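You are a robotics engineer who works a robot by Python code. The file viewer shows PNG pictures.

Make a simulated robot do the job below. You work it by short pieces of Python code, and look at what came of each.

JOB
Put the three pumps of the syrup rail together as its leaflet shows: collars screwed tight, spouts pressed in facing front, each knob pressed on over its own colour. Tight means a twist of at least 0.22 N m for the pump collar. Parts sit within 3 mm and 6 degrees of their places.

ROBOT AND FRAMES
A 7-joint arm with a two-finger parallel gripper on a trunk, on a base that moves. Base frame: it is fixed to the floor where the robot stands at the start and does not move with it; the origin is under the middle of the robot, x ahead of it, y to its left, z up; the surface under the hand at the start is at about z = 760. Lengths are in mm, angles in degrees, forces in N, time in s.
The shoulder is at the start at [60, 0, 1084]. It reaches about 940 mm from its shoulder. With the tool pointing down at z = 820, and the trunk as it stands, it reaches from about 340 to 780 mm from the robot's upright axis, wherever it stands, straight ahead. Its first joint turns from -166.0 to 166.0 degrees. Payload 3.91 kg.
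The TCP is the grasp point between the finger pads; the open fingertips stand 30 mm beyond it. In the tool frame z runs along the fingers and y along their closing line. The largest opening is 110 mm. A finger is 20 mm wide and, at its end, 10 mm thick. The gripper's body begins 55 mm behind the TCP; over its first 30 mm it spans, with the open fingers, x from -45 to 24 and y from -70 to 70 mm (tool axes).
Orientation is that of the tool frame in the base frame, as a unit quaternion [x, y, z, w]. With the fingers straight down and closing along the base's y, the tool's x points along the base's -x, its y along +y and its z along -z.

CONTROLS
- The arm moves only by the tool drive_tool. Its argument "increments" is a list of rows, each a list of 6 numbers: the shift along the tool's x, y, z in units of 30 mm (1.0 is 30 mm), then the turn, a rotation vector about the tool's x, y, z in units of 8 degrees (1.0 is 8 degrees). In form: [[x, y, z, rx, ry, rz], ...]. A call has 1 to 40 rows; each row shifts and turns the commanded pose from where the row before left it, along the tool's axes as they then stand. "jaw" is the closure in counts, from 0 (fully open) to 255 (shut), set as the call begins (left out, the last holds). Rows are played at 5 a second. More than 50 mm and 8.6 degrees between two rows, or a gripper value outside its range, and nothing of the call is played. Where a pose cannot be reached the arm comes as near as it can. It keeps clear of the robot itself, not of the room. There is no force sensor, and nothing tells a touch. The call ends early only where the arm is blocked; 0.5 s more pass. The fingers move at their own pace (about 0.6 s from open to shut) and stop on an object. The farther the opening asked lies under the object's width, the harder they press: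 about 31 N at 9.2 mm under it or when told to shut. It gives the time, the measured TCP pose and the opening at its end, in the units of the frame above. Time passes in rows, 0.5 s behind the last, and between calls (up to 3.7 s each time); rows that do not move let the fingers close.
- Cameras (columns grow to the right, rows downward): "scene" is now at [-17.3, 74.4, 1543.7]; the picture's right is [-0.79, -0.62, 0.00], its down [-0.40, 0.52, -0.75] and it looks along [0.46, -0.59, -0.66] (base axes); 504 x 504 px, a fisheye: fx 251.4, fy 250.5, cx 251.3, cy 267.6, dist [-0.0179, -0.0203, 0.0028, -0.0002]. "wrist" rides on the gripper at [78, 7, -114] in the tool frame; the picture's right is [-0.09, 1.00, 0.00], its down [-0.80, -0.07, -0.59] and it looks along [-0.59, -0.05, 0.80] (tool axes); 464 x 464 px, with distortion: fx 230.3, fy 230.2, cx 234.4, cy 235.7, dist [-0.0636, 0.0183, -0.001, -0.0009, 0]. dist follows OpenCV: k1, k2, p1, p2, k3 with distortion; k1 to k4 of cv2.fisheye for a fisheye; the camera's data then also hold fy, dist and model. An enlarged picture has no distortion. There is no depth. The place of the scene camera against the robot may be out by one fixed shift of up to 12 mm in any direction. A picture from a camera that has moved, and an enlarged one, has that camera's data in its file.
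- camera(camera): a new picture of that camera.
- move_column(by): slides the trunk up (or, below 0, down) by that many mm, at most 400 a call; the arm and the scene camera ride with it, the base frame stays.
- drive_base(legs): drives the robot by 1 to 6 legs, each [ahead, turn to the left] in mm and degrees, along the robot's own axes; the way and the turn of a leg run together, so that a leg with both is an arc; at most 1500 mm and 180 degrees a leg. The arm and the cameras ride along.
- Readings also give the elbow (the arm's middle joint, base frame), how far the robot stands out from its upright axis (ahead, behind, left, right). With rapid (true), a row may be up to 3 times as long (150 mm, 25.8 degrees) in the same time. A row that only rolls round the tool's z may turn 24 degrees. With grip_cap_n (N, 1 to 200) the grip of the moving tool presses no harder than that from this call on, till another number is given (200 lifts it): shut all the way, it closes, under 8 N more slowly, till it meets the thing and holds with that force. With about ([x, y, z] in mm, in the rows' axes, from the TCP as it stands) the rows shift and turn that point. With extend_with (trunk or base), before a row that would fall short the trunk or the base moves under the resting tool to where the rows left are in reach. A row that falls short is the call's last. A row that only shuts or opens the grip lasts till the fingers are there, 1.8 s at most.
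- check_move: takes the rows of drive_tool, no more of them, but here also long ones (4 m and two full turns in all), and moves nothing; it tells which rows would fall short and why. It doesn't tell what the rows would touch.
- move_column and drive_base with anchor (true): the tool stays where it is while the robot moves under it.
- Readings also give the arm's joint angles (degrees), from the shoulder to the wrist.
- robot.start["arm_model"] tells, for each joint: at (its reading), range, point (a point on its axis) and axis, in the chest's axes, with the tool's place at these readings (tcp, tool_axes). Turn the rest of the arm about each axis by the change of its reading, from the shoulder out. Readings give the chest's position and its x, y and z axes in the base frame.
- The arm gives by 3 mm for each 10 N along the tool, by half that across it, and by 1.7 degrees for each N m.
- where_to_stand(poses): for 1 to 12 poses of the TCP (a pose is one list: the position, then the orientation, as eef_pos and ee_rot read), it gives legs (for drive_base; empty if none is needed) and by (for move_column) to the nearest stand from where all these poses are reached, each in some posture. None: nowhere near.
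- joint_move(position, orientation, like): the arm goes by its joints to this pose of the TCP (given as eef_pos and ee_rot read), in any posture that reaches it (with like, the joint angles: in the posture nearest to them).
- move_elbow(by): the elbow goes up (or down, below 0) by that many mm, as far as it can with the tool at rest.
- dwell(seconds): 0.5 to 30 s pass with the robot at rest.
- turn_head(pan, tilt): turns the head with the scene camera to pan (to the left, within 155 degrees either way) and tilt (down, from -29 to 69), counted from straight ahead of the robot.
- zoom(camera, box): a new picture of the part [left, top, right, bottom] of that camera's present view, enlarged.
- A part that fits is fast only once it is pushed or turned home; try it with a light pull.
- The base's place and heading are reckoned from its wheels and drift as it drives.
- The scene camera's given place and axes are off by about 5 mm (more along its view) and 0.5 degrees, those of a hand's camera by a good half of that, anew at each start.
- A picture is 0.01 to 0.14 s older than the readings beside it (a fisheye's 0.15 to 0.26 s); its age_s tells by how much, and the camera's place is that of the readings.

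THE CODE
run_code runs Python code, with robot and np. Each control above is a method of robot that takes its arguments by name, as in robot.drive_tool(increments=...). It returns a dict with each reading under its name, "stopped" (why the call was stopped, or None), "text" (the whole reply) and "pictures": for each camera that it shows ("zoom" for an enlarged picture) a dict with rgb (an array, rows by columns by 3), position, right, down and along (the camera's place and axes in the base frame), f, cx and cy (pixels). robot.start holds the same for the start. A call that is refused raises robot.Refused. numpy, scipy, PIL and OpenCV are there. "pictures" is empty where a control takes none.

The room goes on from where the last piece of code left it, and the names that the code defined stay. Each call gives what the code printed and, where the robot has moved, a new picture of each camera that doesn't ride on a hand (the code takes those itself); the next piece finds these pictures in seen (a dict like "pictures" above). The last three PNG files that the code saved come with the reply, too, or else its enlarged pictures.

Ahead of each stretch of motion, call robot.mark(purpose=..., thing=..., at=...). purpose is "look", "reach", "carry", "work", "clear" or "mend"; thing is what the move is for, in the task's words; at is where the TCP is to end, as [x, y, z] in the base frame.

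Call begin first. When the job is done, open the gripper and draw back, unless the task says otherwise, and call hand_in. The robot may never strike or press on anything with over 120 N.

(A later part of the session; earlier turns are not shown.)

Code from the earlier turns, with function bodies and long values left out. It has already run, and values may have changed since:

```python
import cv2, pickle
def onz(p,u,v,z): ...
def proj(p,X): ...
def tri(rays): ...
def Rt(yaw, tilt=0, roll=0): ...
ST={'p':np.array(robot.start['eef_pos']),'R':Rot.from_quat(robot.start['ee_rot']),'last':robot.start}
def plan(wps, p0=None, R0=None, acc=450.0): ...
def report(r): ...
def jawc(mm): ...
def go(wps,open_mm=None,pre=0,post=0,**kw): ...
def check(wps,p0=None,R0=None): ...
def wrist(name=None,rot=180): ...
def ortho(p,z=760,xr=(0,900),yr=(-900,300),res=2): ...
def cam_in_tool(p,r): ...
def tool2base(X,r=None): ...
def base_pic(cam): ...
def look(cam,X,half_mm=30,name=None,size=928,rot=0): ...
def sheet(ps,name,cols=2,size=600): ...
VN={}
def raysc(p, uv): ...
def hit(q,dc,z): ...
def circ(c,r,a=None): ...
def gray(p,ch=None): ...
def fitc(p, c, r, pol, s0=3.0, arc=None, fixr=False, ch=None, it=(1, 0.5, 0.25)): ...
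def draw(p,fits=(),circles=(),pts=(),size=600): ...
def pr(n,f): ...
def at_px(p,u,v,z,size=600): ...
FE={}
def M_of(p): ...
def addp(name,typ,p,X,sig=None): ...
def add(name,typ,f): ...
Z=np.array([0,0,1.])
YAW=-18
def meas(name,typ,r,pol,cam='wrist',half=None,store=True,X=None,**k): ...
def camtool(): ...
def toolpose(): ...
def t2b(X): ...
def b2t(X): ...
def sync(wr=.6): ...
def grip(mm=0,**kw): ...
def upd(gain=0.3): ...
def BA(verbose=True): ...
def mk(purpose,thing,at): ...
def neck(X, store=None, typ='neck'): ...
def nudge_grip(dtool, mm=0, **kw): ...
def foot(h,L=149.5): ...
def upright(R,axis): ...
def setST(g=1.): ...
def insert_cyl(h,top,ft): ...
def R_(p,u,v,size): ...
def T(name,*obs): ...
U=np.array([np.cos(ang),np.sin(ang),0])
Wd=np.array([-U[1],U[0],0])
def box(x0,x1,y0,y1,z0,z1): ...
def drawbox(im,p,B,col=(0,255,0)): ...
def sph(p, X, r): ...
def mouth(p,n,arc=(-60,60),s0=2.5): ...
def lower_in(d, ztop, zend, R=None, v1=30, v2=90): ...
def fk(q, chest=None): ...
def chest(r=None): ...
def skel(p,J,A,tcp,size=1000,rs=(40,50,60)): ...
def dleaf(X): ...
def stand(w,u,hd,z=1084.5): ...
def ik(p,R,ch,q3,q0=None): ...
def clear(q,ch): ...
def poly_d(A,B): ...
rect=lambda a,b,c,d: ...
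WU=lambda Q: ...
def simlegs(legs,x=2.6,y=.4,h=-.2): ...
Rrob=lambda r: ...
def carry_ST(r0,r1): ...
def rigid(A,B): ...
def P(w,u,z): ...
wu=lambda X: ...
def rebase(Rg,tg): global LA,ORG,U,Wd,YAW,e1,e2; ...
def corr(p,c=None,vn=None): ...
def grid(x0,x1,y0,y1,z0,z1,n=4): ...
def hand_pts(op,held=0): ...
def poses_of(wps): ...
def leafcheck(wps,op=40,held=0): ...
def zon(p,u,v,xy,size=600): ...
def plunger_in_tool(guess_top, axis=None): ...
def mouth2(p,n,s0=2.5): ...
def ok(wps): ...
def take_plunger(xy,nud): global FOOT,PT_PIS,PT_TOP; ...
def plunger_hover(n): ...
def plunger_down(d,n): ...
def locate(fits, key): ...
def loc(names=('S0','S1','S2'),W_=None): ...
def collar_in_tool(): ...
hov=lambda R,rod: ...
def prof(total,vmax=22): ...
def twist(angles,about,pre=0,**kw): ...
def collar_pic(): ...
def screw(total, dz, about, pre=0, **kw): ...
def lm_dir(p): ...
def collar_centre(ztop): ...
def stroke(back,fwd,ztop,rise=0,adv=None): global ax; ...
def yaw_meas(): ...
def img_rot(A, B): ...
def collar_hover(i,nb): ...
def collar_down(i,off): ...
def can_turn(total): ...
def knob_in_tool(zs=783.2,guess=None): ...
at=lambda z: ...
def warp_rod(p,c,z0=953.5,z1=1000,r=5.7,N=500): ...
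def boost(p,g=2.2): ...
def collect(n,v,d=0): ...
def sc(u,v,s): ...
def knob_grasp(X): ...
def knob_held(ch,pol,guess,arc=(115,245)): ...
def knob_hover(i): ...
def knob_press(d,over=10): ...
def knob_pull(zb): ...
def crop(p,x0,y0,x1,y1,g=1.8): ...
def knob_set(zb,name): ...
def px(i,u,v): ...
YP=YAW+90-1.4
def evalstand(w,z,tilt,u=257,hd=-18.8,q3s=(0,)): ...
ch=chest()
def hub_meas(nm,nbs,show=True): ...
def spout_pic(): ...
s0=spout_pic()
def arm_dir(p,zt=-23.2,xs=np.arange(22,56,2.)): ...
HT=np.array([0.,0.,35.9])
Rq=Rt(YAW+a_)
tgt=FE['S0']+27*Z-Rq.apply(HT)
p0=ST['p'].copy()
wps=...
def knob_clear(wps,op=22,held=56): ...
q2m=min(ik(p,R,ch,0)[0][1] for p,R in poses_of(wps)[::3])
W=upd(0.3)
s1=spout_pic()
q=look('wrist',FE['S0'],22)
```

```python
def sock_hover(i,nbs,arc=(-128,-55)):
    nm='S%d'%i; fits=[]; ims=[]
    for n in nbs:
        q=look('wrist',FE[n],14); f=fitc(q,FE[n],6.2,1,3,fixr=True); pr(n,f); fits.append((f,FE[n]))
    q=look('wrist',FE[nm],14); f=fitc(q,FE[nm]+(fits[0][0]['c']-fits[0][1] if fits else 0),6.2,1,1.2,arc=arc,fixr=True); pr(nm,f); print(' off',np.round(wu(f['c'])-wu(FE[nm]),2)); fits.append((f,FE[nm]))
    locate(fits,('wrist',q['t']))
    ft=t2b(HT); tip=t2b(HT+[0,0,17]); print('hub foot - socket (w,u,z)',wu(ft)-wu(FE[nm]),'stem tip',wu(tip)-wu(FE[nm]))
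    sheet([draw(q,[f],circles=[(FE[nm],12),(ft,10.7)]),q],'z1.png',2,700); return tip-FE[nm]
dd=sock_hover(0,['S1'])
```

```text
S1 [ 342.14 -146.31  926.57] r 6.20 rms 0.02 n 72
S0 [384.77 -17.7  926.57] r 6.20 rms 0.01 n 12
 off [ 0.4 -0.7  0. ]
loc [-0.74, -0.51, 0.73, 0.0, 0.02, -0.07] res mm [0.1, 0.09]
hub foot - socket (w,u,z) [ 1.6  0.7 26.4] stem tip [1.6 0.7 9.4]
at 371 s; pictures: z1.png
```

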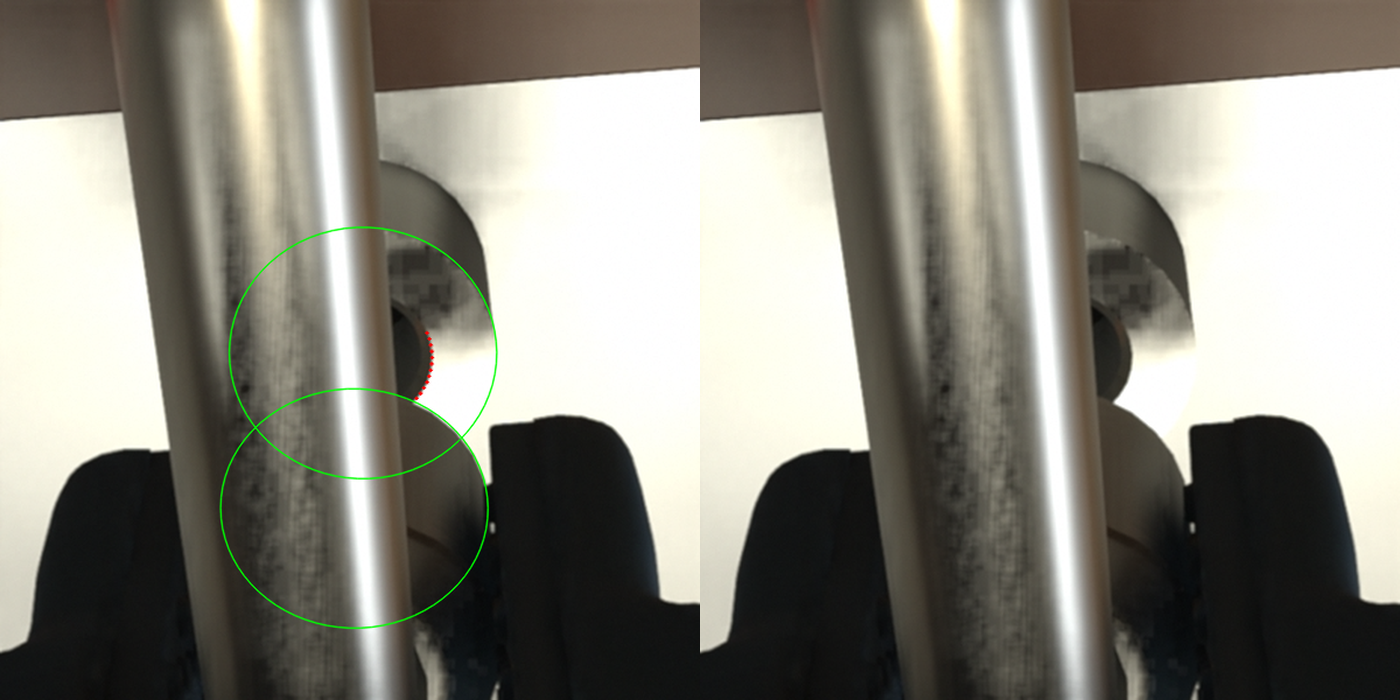

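```python
def spout_start(i,dd,nbs,to=11):
    tp=toolpose()[0]; h=t2b(HT)[2]-FE['S%d'%i][2]; ST['p'][2]=tp[2]; p0=ST['p'].copy(); d=-np.r_[dd[:2],0]
    r=go([(p0+d-(h-21)*Z,None,30),(p0+d-(h-to)*Z,None,20)]); W=upd(0); loc(nbs)
    ft=t2b(HT); print('hub foot - socket',wu(ft)-wu(FE['S%d'%i]),'force',(toolpose()[0][2]-ST['p'][2])/.3); return W
mk('carry','spout for the chocolate pump',FE['S0']+35.9*Z)
W=spout_start(0,dd,('S1',)); s2=spout_pic(); q=look('wrist',FE['S0'],16)
sheet([s1,s2,q],'z1.png',3,620)
```

```text
t 372.0 pos [382.8 -15.8 973.1] err [-0.5  1.3 -0.4] roterr [-0.24 -0.1   0.07] open 21.0 stop None q [-71.0, 28.0, -3.2, 126.9, 2.8, 25.2, 64.5]
  cam err [0.3 0.8 1.3] [-0.26 -0.13  0.04]
  S1 off [0.3 0.6] rms 0.02 n 72;
loc [-0.46, 0.01, -0.16, 0.0, -0.01, -0.0] res mm [0.01]
hub foot - socket [-1.1 -1.1 12.4] force 4.681426669961866
at 372 s; pictures: scene, z1.png
```

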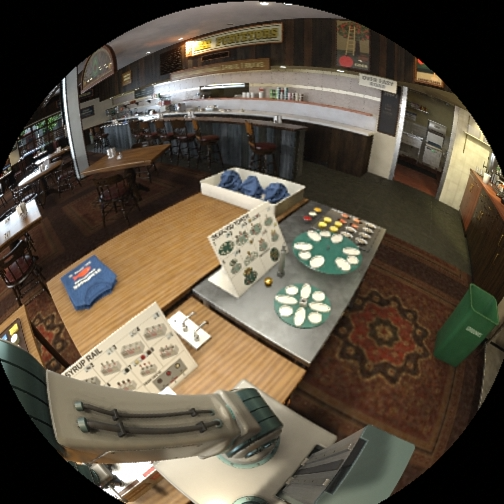

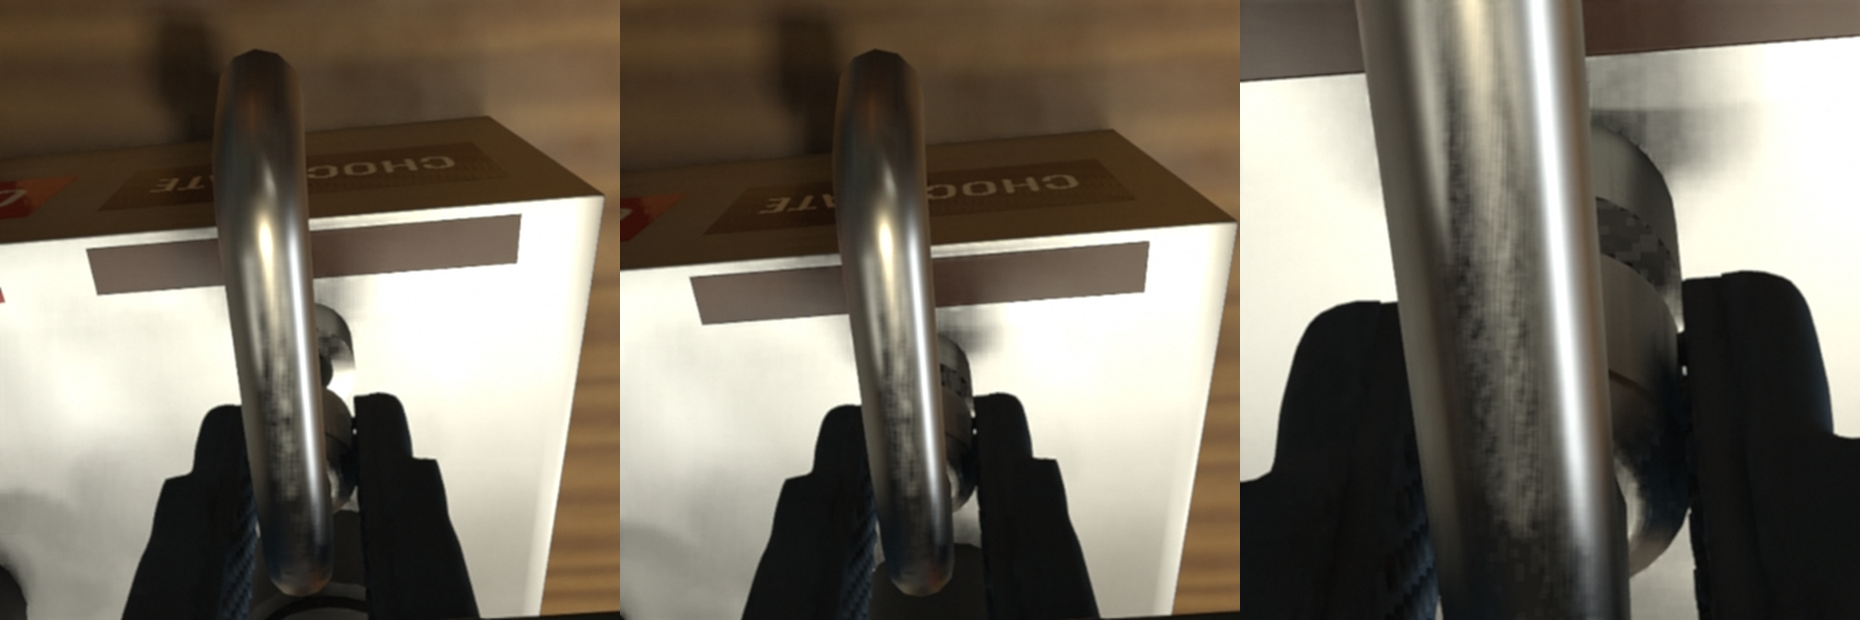

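```python
def sock_loc(i,nbs,show=False):
    nm='S%d'%i; fits=[]
    VN.pop(('wrist',ST['last']['time']),None)
    for n in nbs:
        q=look('wrist',FE[n],14); f=fitc(q,FE[n],6.2,1,3,fixr=True); fits.append((f,FE[n]))
    B=np.r_[FE[nm][:2],908.]; q=look('wrist',B,16); f=fitc(q,B,12,1,1.5,arc=(-80,-22),fixr=True); pr('foot',f); fits.append((f,B))
    locate(fits,('wrist',q['t'])); ft=t2b(HT)
    print('hub foot - socket',wu(ft)-wu(FE[nm]),'force',(toolpose()[0][2]-ST['p'][2])/.3); return draw(q,[f],circles=[(FE[nm],12),(ft,10.7)])
sheet([sock_loc(0,['S1'])],'z1.png',1,800)
```

```text
foot [380.03   5.89 908.  ] r 12.00 rms 0.08 n 5
loc [-21.47, 3.64, 26.33, -0.07, -0.07, 3.47] res mm [0.25, 0.26]
hub foot - socket [16.2 20.  -6.5] force -58.29386541759959
at 372 s; pictures: z1.png
```

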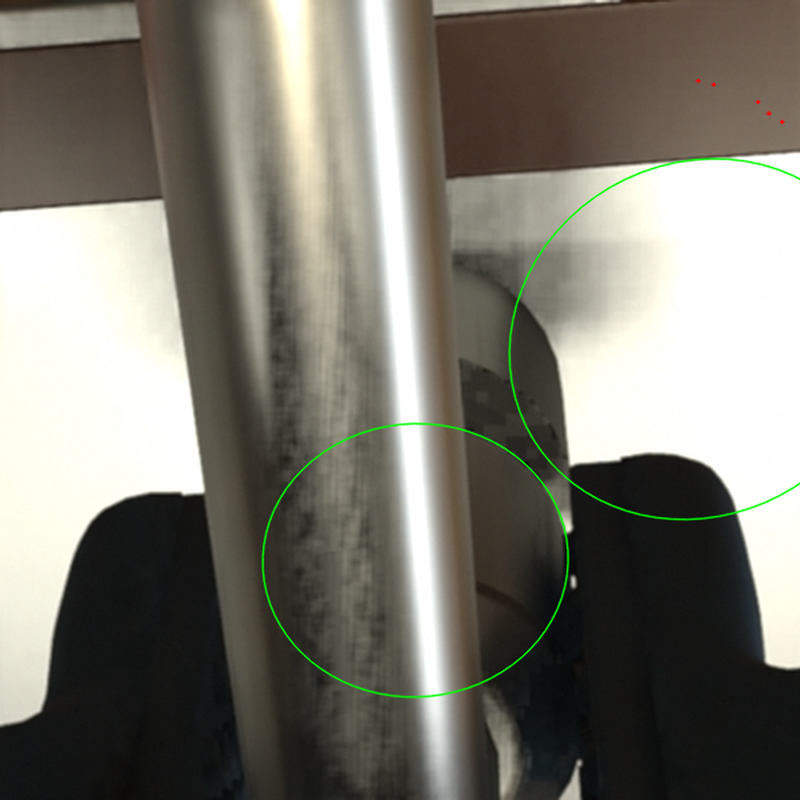

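```python
VN.pop(('wrist',ST['last']['time']),None)
def corner(p,X,win=6):
    q=corr(p); u=proj(q,X); g=gray(p).astype(np.float32)
    c=cv2.cornerSubPix(g,np.array([[u]],np.float32),(win,win),(1,1),(cv2.TERM_CRITERIA_EPS+cv2.TERM_CRITERIA_MAX_ITER,40,.01))[0,0]
    return dict(p=p,c=hit(q,raysc(p,np.array([c],float)),X[2])[0],uv=np.array([c]))
LBL={}
for nm,(u,v) in {'a':(583,296),'b':(109,332)}.items():
    X=at_px(s1,u,v,908.,700); f=corner(s1,X,4); LBL[nm]=f['c']; print(nm,wu(f['c']),wu(f['c'])-wu(FE['S0']))
def sock_loc(i,nbs,pic=None):
    nm='S%d'%i; fits=[]; VN.pop(('wrist',ST['last']['time']),None); pic=pic or spout_pic()
    for n in nbs:
        q=look('wrist',FE[n],14); f=fitc(q,FE[n],6.2,1,3,fixr=True); fits.append((f,FE[n]))
    for k_ in LBL:
        X=LBL[k_]; f=corner(pic,X,6); f=corner(pic,f['c'],4); fits.append((f,X))
    locate(fits,('wrist',pic['t'])); ft=t2b(HT)
    print('hub foot - socket',wu(ft)-wu(FE[nm]),'force',round((toolpose()[0][2]-ST['p'][2])/.3,1)); return draw(pic,[f for f,X in fits[len(nbs):]],circles=[(FE[nm],12),(ft,10.7)])
sheet([sock_loc(0,['S1'],s2)],'z1.png',1,800)
```

```text
a [ 353.2 -160.   908. ] [-17.7 -54.9 -18.6]
b [353.  -49.9 908. ] [-17.9  55.2 -18.6]
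loc [-1.01, -0.16, 0.29, 0.01, 0.01, -0.03] res mm [0.09, 0.0, 0.09]
hub foot - socket [-1.1 -0.6 11.9] force 3.1
at 372 s; pictures: z1.png
```

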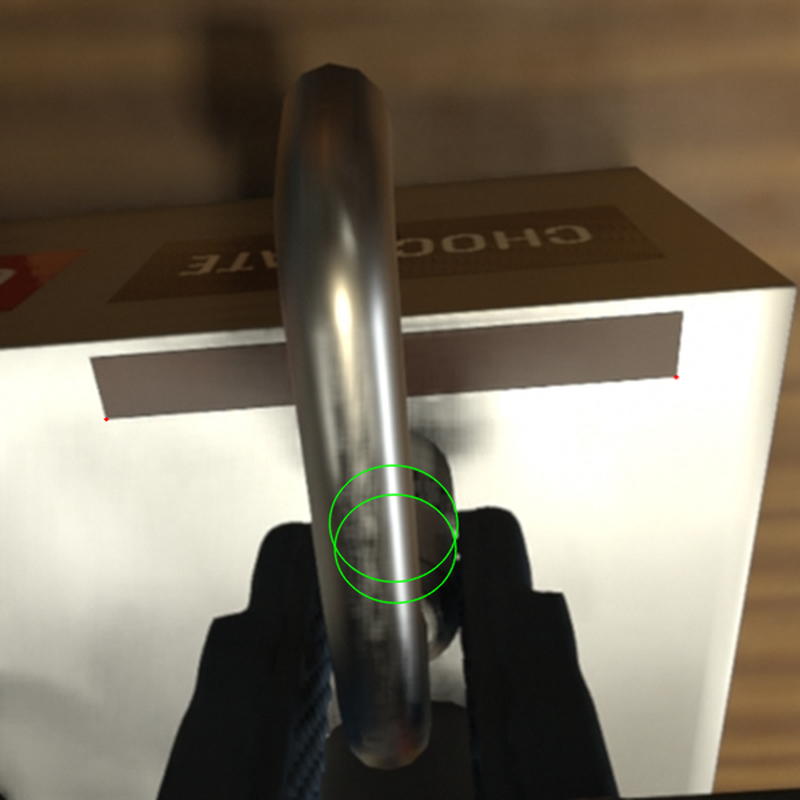

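```python
mk('work','spout for the chocolate pump',FE['S0']+35.9*Z)
r=go([(ST['p']+.7*Wd+.35*U-7.5*Z,None,20)]); W=upd(0); s3=spout_pic()
sheet([sock_loc(0,['S1'],s3)],'z1.png',1,800)
```

```text
t 372.7 pos [382.3 -17.7 967.3] err [-1.5 -0.1  1.3] roterr [0.02 0.1  0.18] open 21.0 stop None q [-70.3, 29.0, -2.7, 127.0, 3.2, 24.1, 63.8]
  cam err [-0.6  0.6  1.8] [-0.15  0.13  0.15]
loc [-0.52, 0.16, 0.89, -0.0, 0.0, -0.01] res mm [0.07, 0.04, 0.08]
hub foot - socket [-0.7 -0.2  4.7] force 3.9
at 373 s; pictures: scene, z1.png
```

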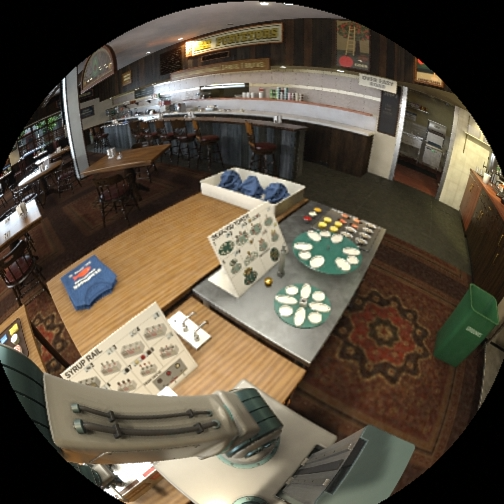

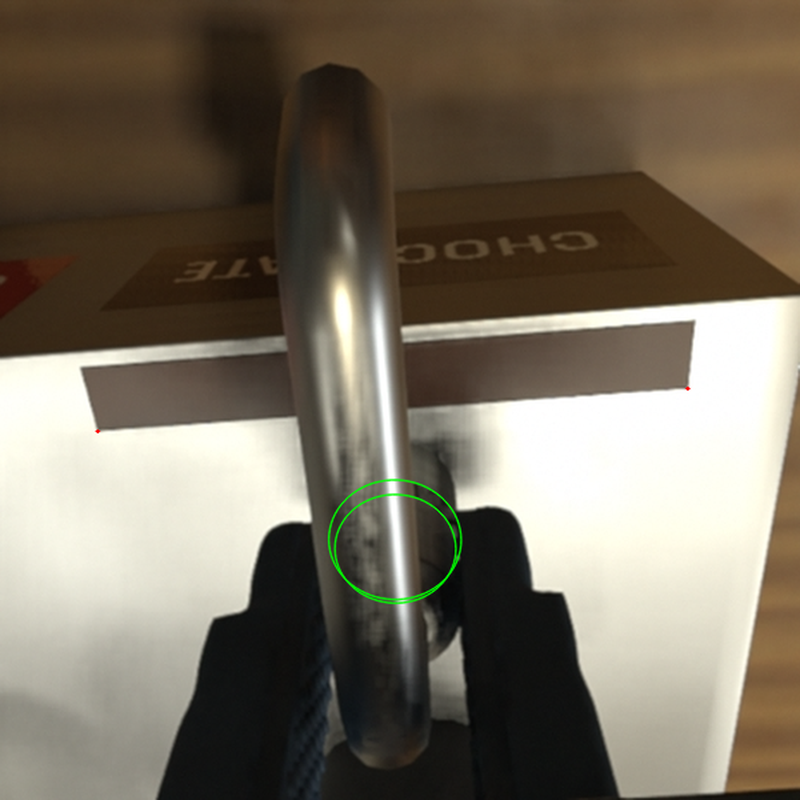

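```python
r=go([(ST['p']-12.5*Z,None,22)]); W=upd(0); s4=spout_pic()
im=sock_loc(0,['S1'],s4); zb=toolpose()[0][2]
q=look('wrist',FE['S0'],16); sheet([im,boost(q,1.6)],'z1.png',2,800)
```

```text
t 373.7 pos [383.6 -16.1 962.5] err [-0.2  1.5  9. ] roterr [ 0.   -0.02  0.07] open 21.0 stop None q [-70.2, 29.8, -2.6, 126.8, 3.2, 23.5, 63.8]
  cam err [-0.8  0.6 10.1] [-0.08 -0.03  0.21]
loc [-0.5, 0.56, 0.95, -0.02, -0.01, 0.04] res mm [0.02, 0.07, 0.04]
hub foot - socket [-0.3 -0.2  0.7] force 32.5
at 374 s; pictures: scene, z1.png
```

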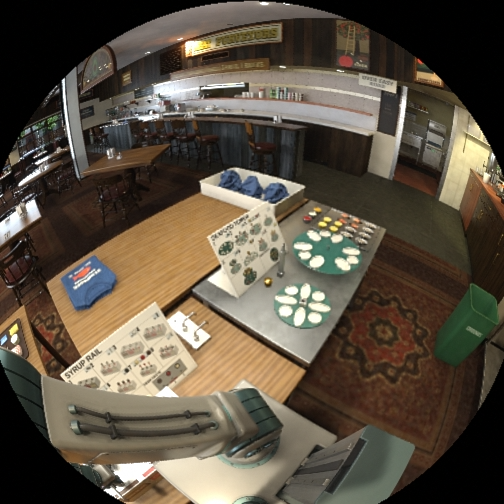

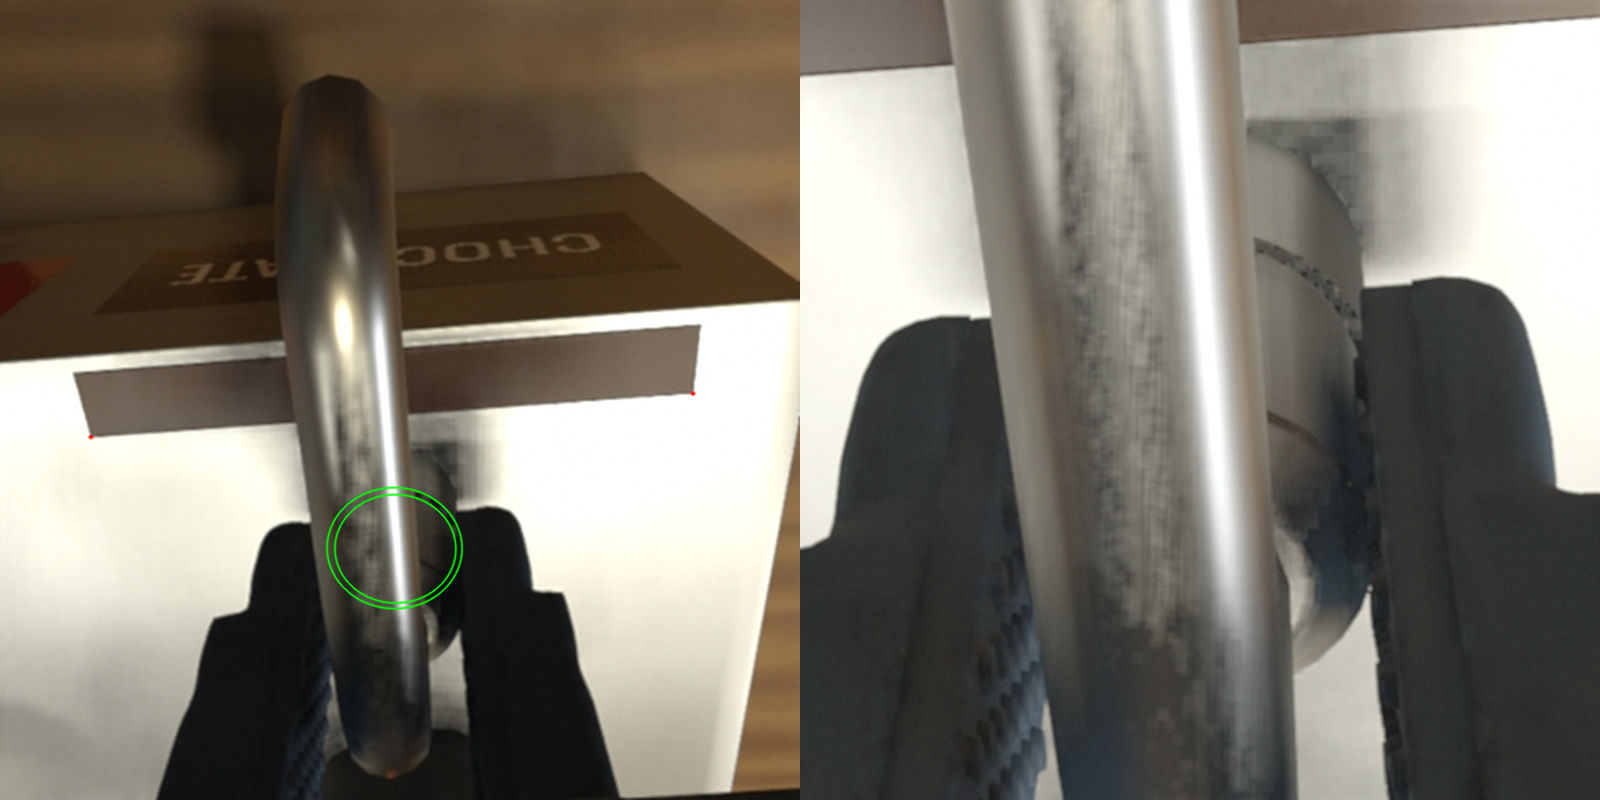

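```python
def spout_pull(i,nbs,zb,name):
    mk('work',name,np.r_[ST['p'][:2],zb+7])
    r=go([(np.r_[ST['p'][:2],zb],None,70)])
    r=go([(ST['p']+7*Z,None,25)],pre=1,jaw=255,grip_cap_n=3); W=upd(0); s=spout_pic(); im=sock_loc(i,nbs,s); print('rise',toolpose()[0][2]-zb); return s,im
s5,im=spout_pull(0,['S1'],zb,'spout for the chocolate pump')
q=look('wrist',FE['S0'],16); sheet([s4,s5,boost(q,1.6)],'z1.png',3,620)
```

```text
t 374.4 pos [383.6 -16.1 962.5] err [-0.2  1.5 -0.7] roterr [ 0.   -0.02  0.07] open 21.0 stop None q [-70.3, 29.5, -2.7, 127.1, 3.2, 23.4, 63.8]
t 375.3 pos [383.6 -16.7 971.1] err [-0.2  0.9  0.9] roterr [ 0.   -0.02  0.07] open 21.8 stop None q [-70.4, 28.5, -2.9, 127.0, 3.1, 24.5, 63.9]
  cam err [-0.7  0.7  1.2] [ 0.06 -0.01  0.13]
loc [-0.53, 0.6, 1.78, -0.02, -0.02, 0.02] res mm [0.05, 0.1, 0.12]
hub foot - socket [ 0.1 -0.3  7.9] force 0.5
rise 7.1621059611943565
at 375 s; pictures: scene, z1.png
```

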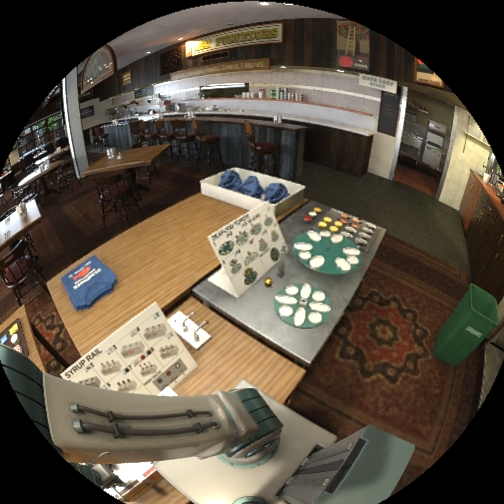

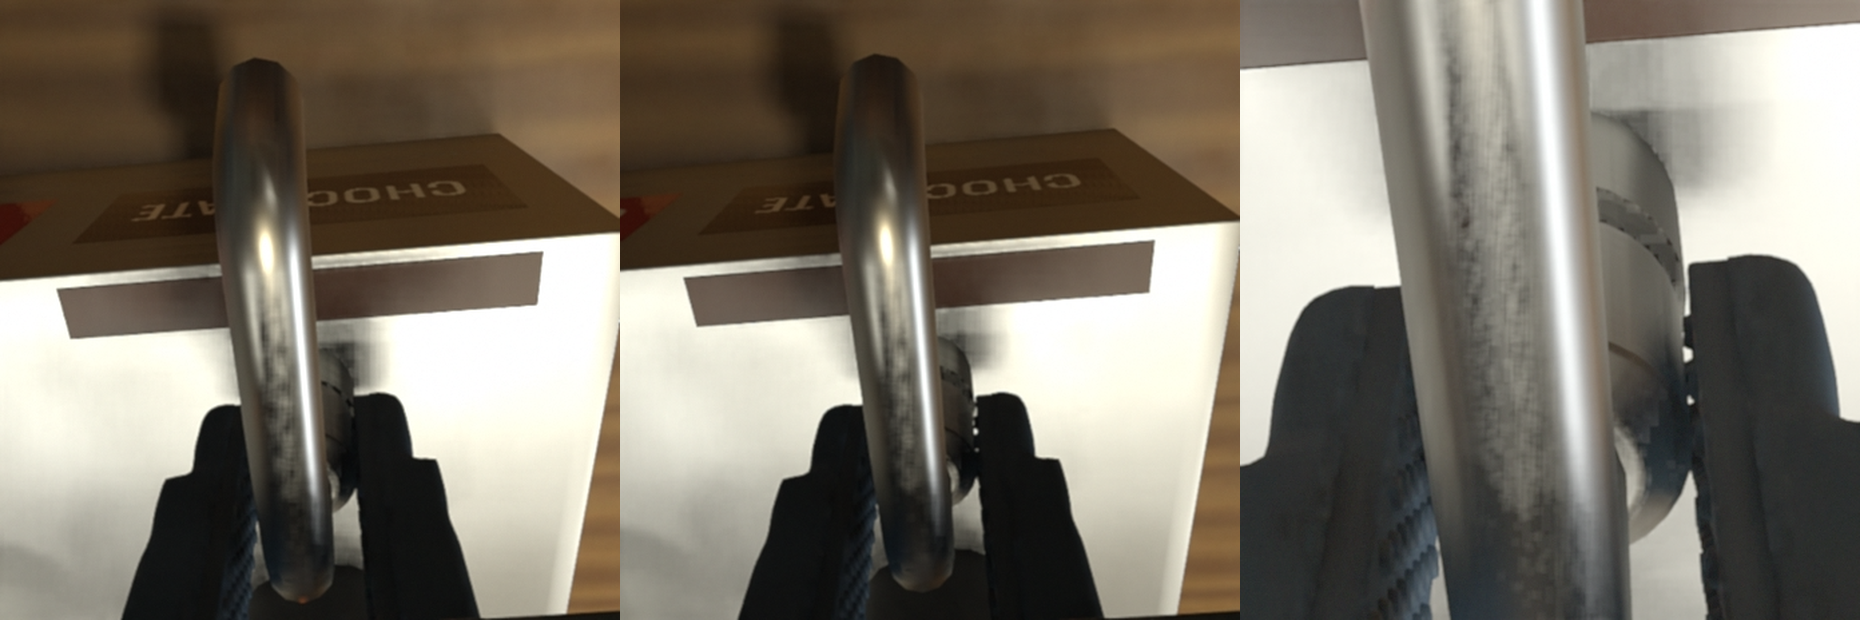

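```python
S=FE['S0']; q=look('wrist',S+8*Z,16)
print(opening if 'opening' in globals() else ST['last']['opening'])
ims=[draw(boost(q,1.6),circles=[(S,12),(S+h*Z,10.7),(S+(h+21.5)*Z,10.7)],size=900) for h in (0,4)]
sheet(ims,'z1.png',2,900)
# riser's bend against the tool: where it lies in each picture
for nm,p_ in [('hover',s1),('in',s3),('pressed',s4),('pulled',s5)]:
    g_=gray(p_); N=g_.shape[0]; k_=N/620
    col=g_[:,int(262*k_):int(272*k_)].mean(1); rgbc=p_['rgb'][:,int(252*k_):int(262*k_)].astype(float).mean(1); d_=np.linalg.norm(np.gradient(rgbc,axis=0),axis=1)
    a=np.argmax(d_[int(30*k_):int(75*k_)])+int(30*k_); print(nm,'nose v',a/k_)
```

```text
21.8
hover nose v 49.439655172413794
in nose v 49.439655172413794
pressed nose v 57.456896551724135
pulled nose v 53.44827586206896
at 375 s; pictures: z1.png
```

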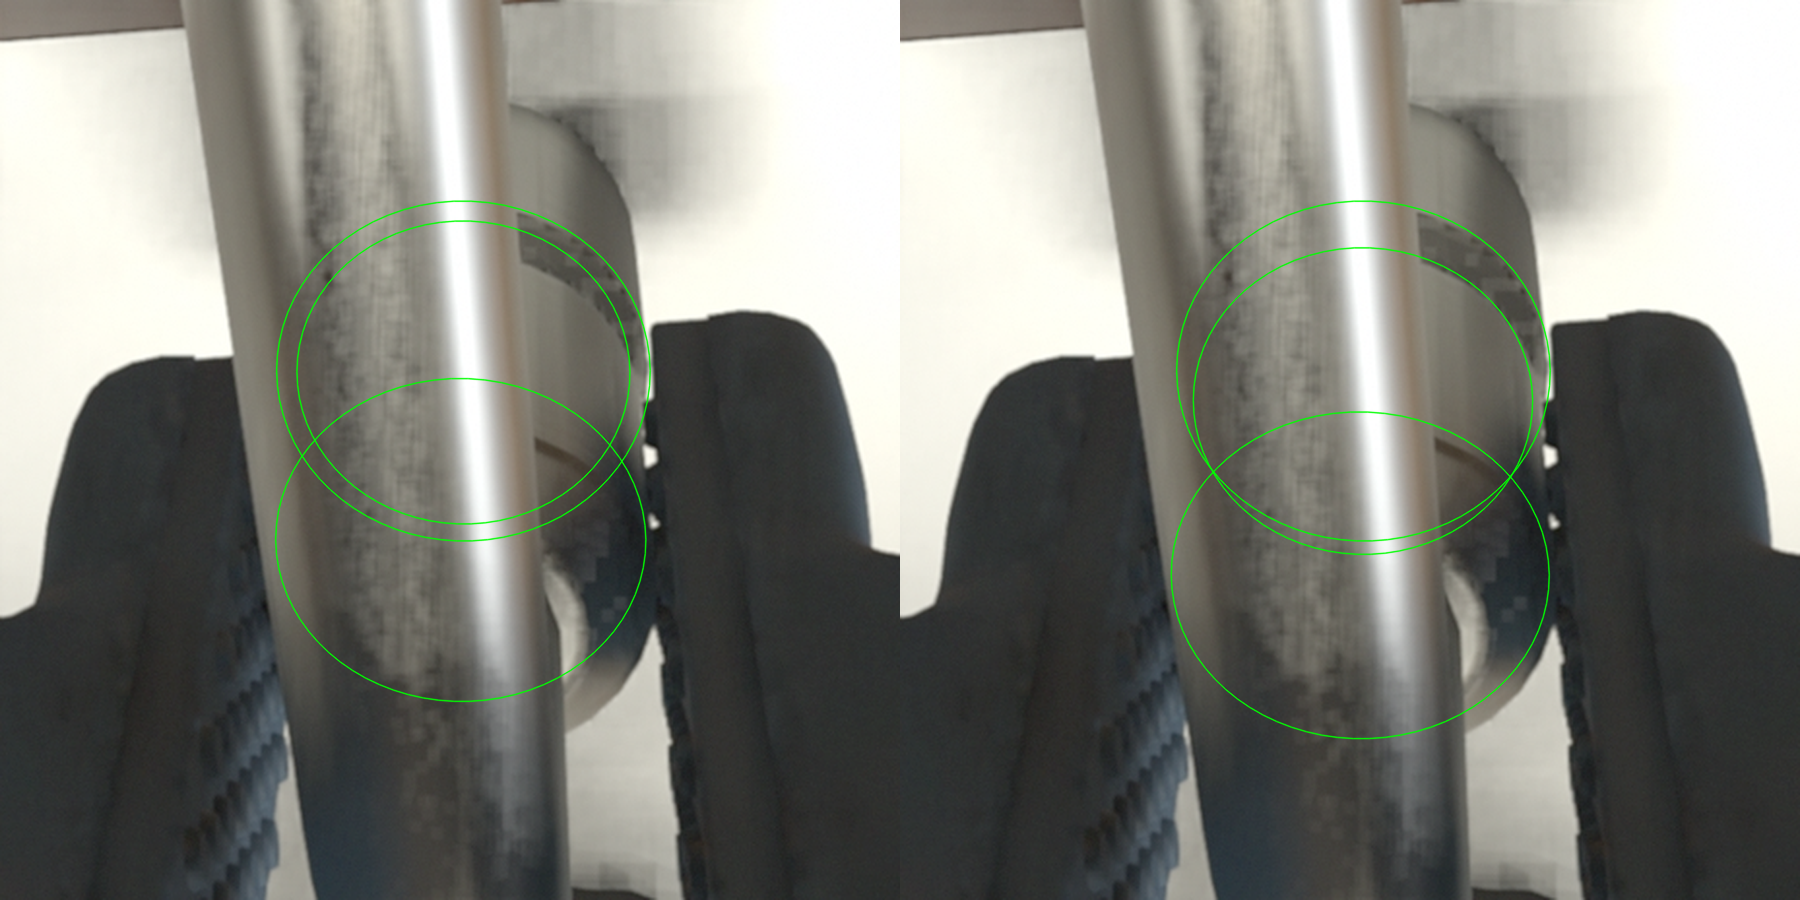

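```python
HT=np.array([0,0,38.5]); z_seat=toolpose()[0][2]-4.6
mk('mend','spout for the chocolate pump',np.r_[ST['p'][:2],z_seat])
ST['p'][2]=toolpose()[0][2]
r=go([(np.r_[ST['p'][:2],z_seat-12],None,22)],pre=2,jaw=255,grip_cap_n=200); W=upd(0); s6=spout_pic()
im=sock_loc(0,['S1'],s6); zb=toolpose()[0][2]
q=look('wrist',S+8*Z,16); sheet([im,draw(boost(q,1.6),circles=[(S,12),(S,10.7),(S+21.5*Z,10.7)],size=800)],'z1.png',2,800)
```

```text
t 377.0 pos [384.2 -17.4 963.3] err [0.4 0.2 9.5] roterr [-0.01 -0.13  0.07] open 20.8 stop None q [-70.3, 29.7, -2.8, 126.9, 3.2, 23.4, 63.8]
  cam err [0.9 0.9 9.1] [ 0.17 -0.04  0.1 ]
loc [-1.34, 0.59, -0.61, -0.01, -0.03, -0.03] res mm [0.05, 0.01, 0.02]
hub foot - socket [ 0.1 -0.2 -1.3] force 33.2
at 377 s; pictures: scene, z1.png
```

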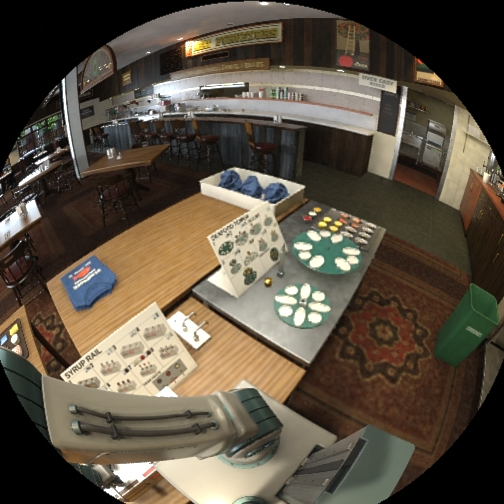

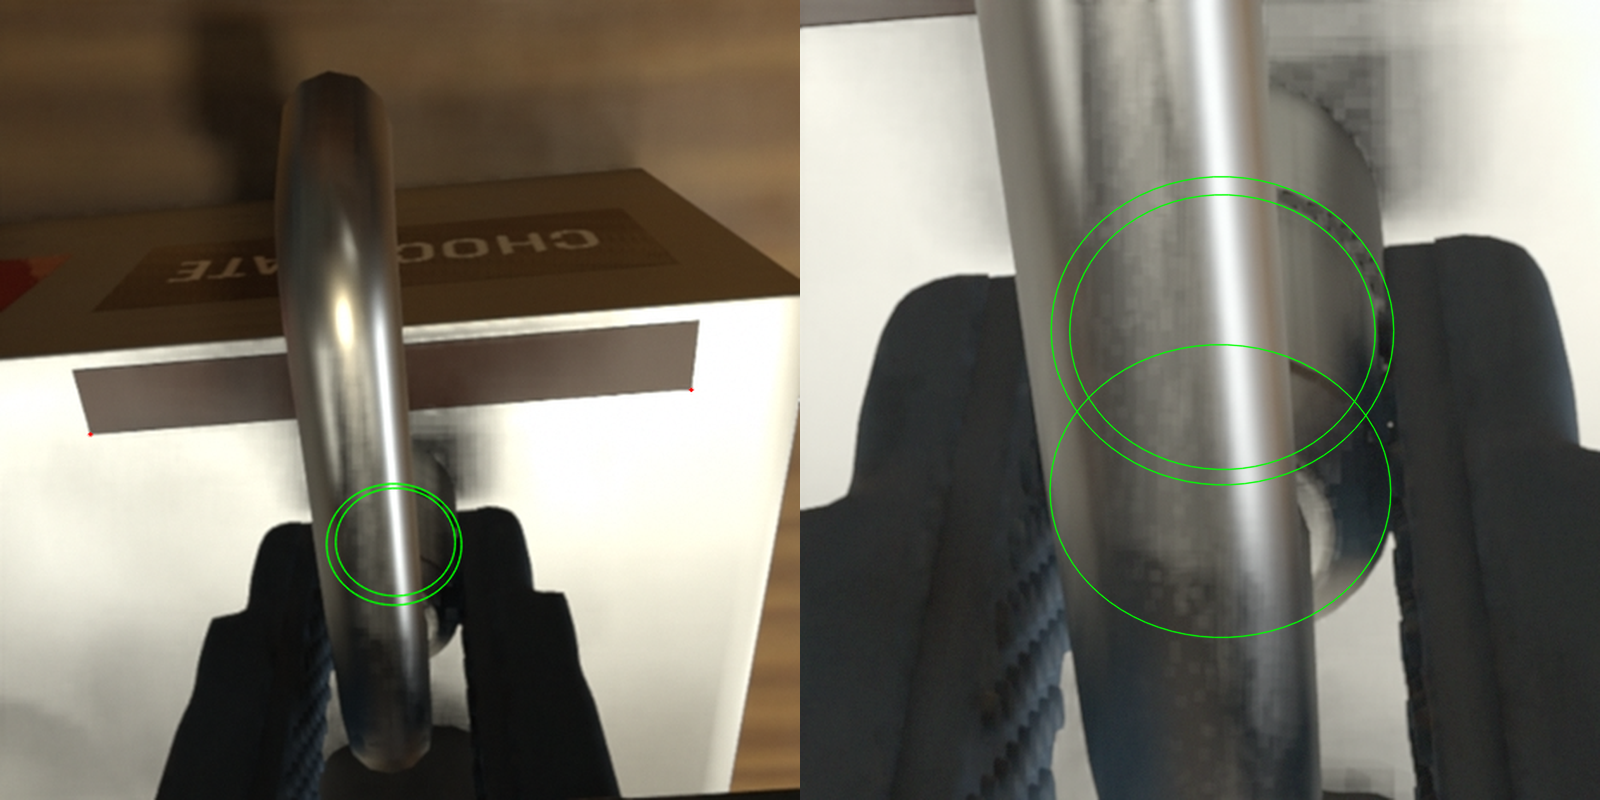

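```python
r=go([(ST['p']-4*Z,None,15)]); W=upd(0); s7=spout_pic()
im=sock_loc(0,['S1'],s7); zb2=toolpose()[0][2]; print(zb,zb2)
q2=look('wrist',S+8*Z,16); sheet([draw(boost(x,1.6),circles=[(S,12),(S,10.7),(S+21.5*Z,10.7)],size=800) for x in (q,q2)]+[s6,s7],'z1.png',2,800)
```

```text
t 377.7 pos [384.5 -17.1 960.8] err [ 0.7  0.5 11. ] roterr [-0.01 -0.13  0.07] open 20.8 stop None q [-70.3, 30.1, -2.7, 126.9, 3.2, 23.0, 63.8]
  cam err [ 0.8 -0.6 11.2] [ 0.05 -0.05  0.08]
loc [-0.08, -0.34, 0.18, 0.01, 0.01, 0.02] res mm [0.04, 0.04, 0.06]
hub foot - socket [ 0.3 -0.2 -4.5] force 36.1
963.7442579126106 960.611882019059
at 378 s; pictures: scene, z1.png
```

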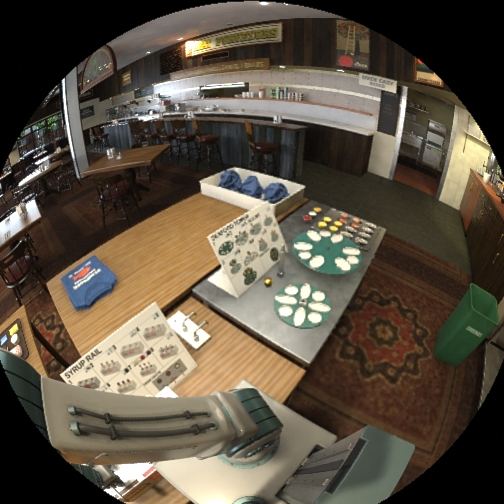

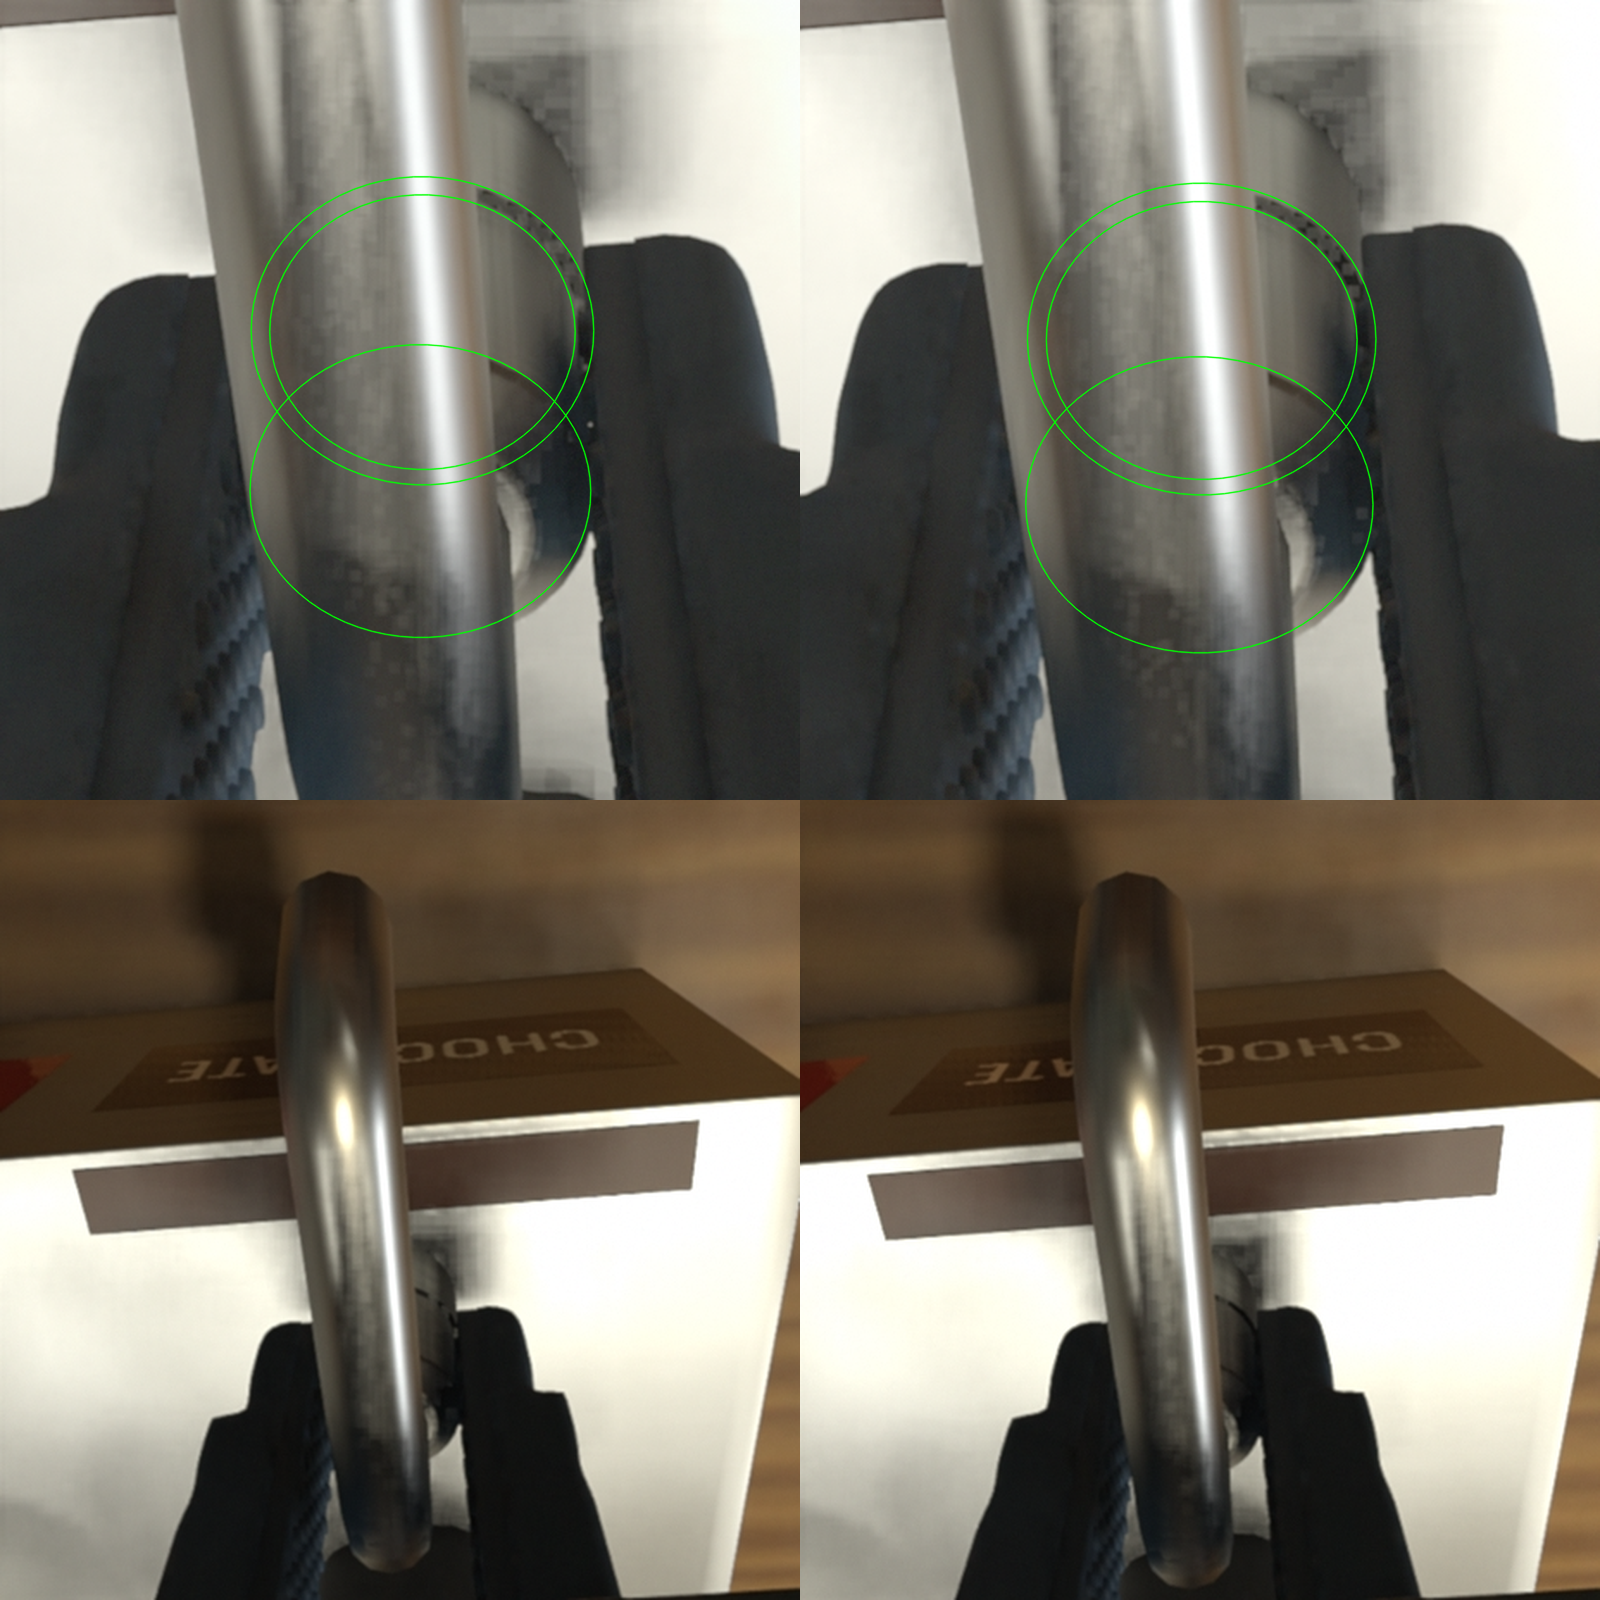

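```python
zb=zb2
mk('work','spout for the chocolate pump',np.r_[ST['p'][:2],zb+6.5])
r=go([(np.r_[ST['p'][:2],zb-.5],None,70)])
r=go([(ST['p']+7*Z,None,15)],pre=5,jaw=255,grip_cap_n=5); W=upd(0); s8=spout_pic(); im=sock_loc(0,['S1'],s8); print('rise',toolpose()[0][2]-zb)
q3_=look('wrist',S+8*Z,16); sheet([draw(boost(x,1.6),circles=[(S,12),(S,10.7),(S+21.5*Z,10.7)],size=800) for x in (q2,q3_)]+[s7,s8],'z1.png',2,800)
```

```text
t 378.3 pos [384.5 -17.1 960.8] err [0.7 0.5 0.7] roterr [-0.01 -0.13  0.07] open 20.7 stop None q [-70.3, 29.8, -2.8, 127.1, 3.2, 22.9, 63.8]
t 380.7 pos [384.9 -18.1 966.5] err [ 1.1 -0.5 -0.6] roterr [-0.13 -0.11  0.07] open 21.5 stop None q [-70.5, 28.9, -2.9, 127.1, 3.1, 24.0, 63.9]
  cam err [0.5 0.3 0.8] [-0.09 -0.12  0.13]
loc [-0.6, 0.1, 0.56, -0.0, -0.0, 0.0] res mm [0.04, 0.02, 0.03]
hub foot - socket [ 0.3 -0.2  2.5] force 1.4
rise 6.933114330743933
at 381 s; pictures: scene, z1.png
```

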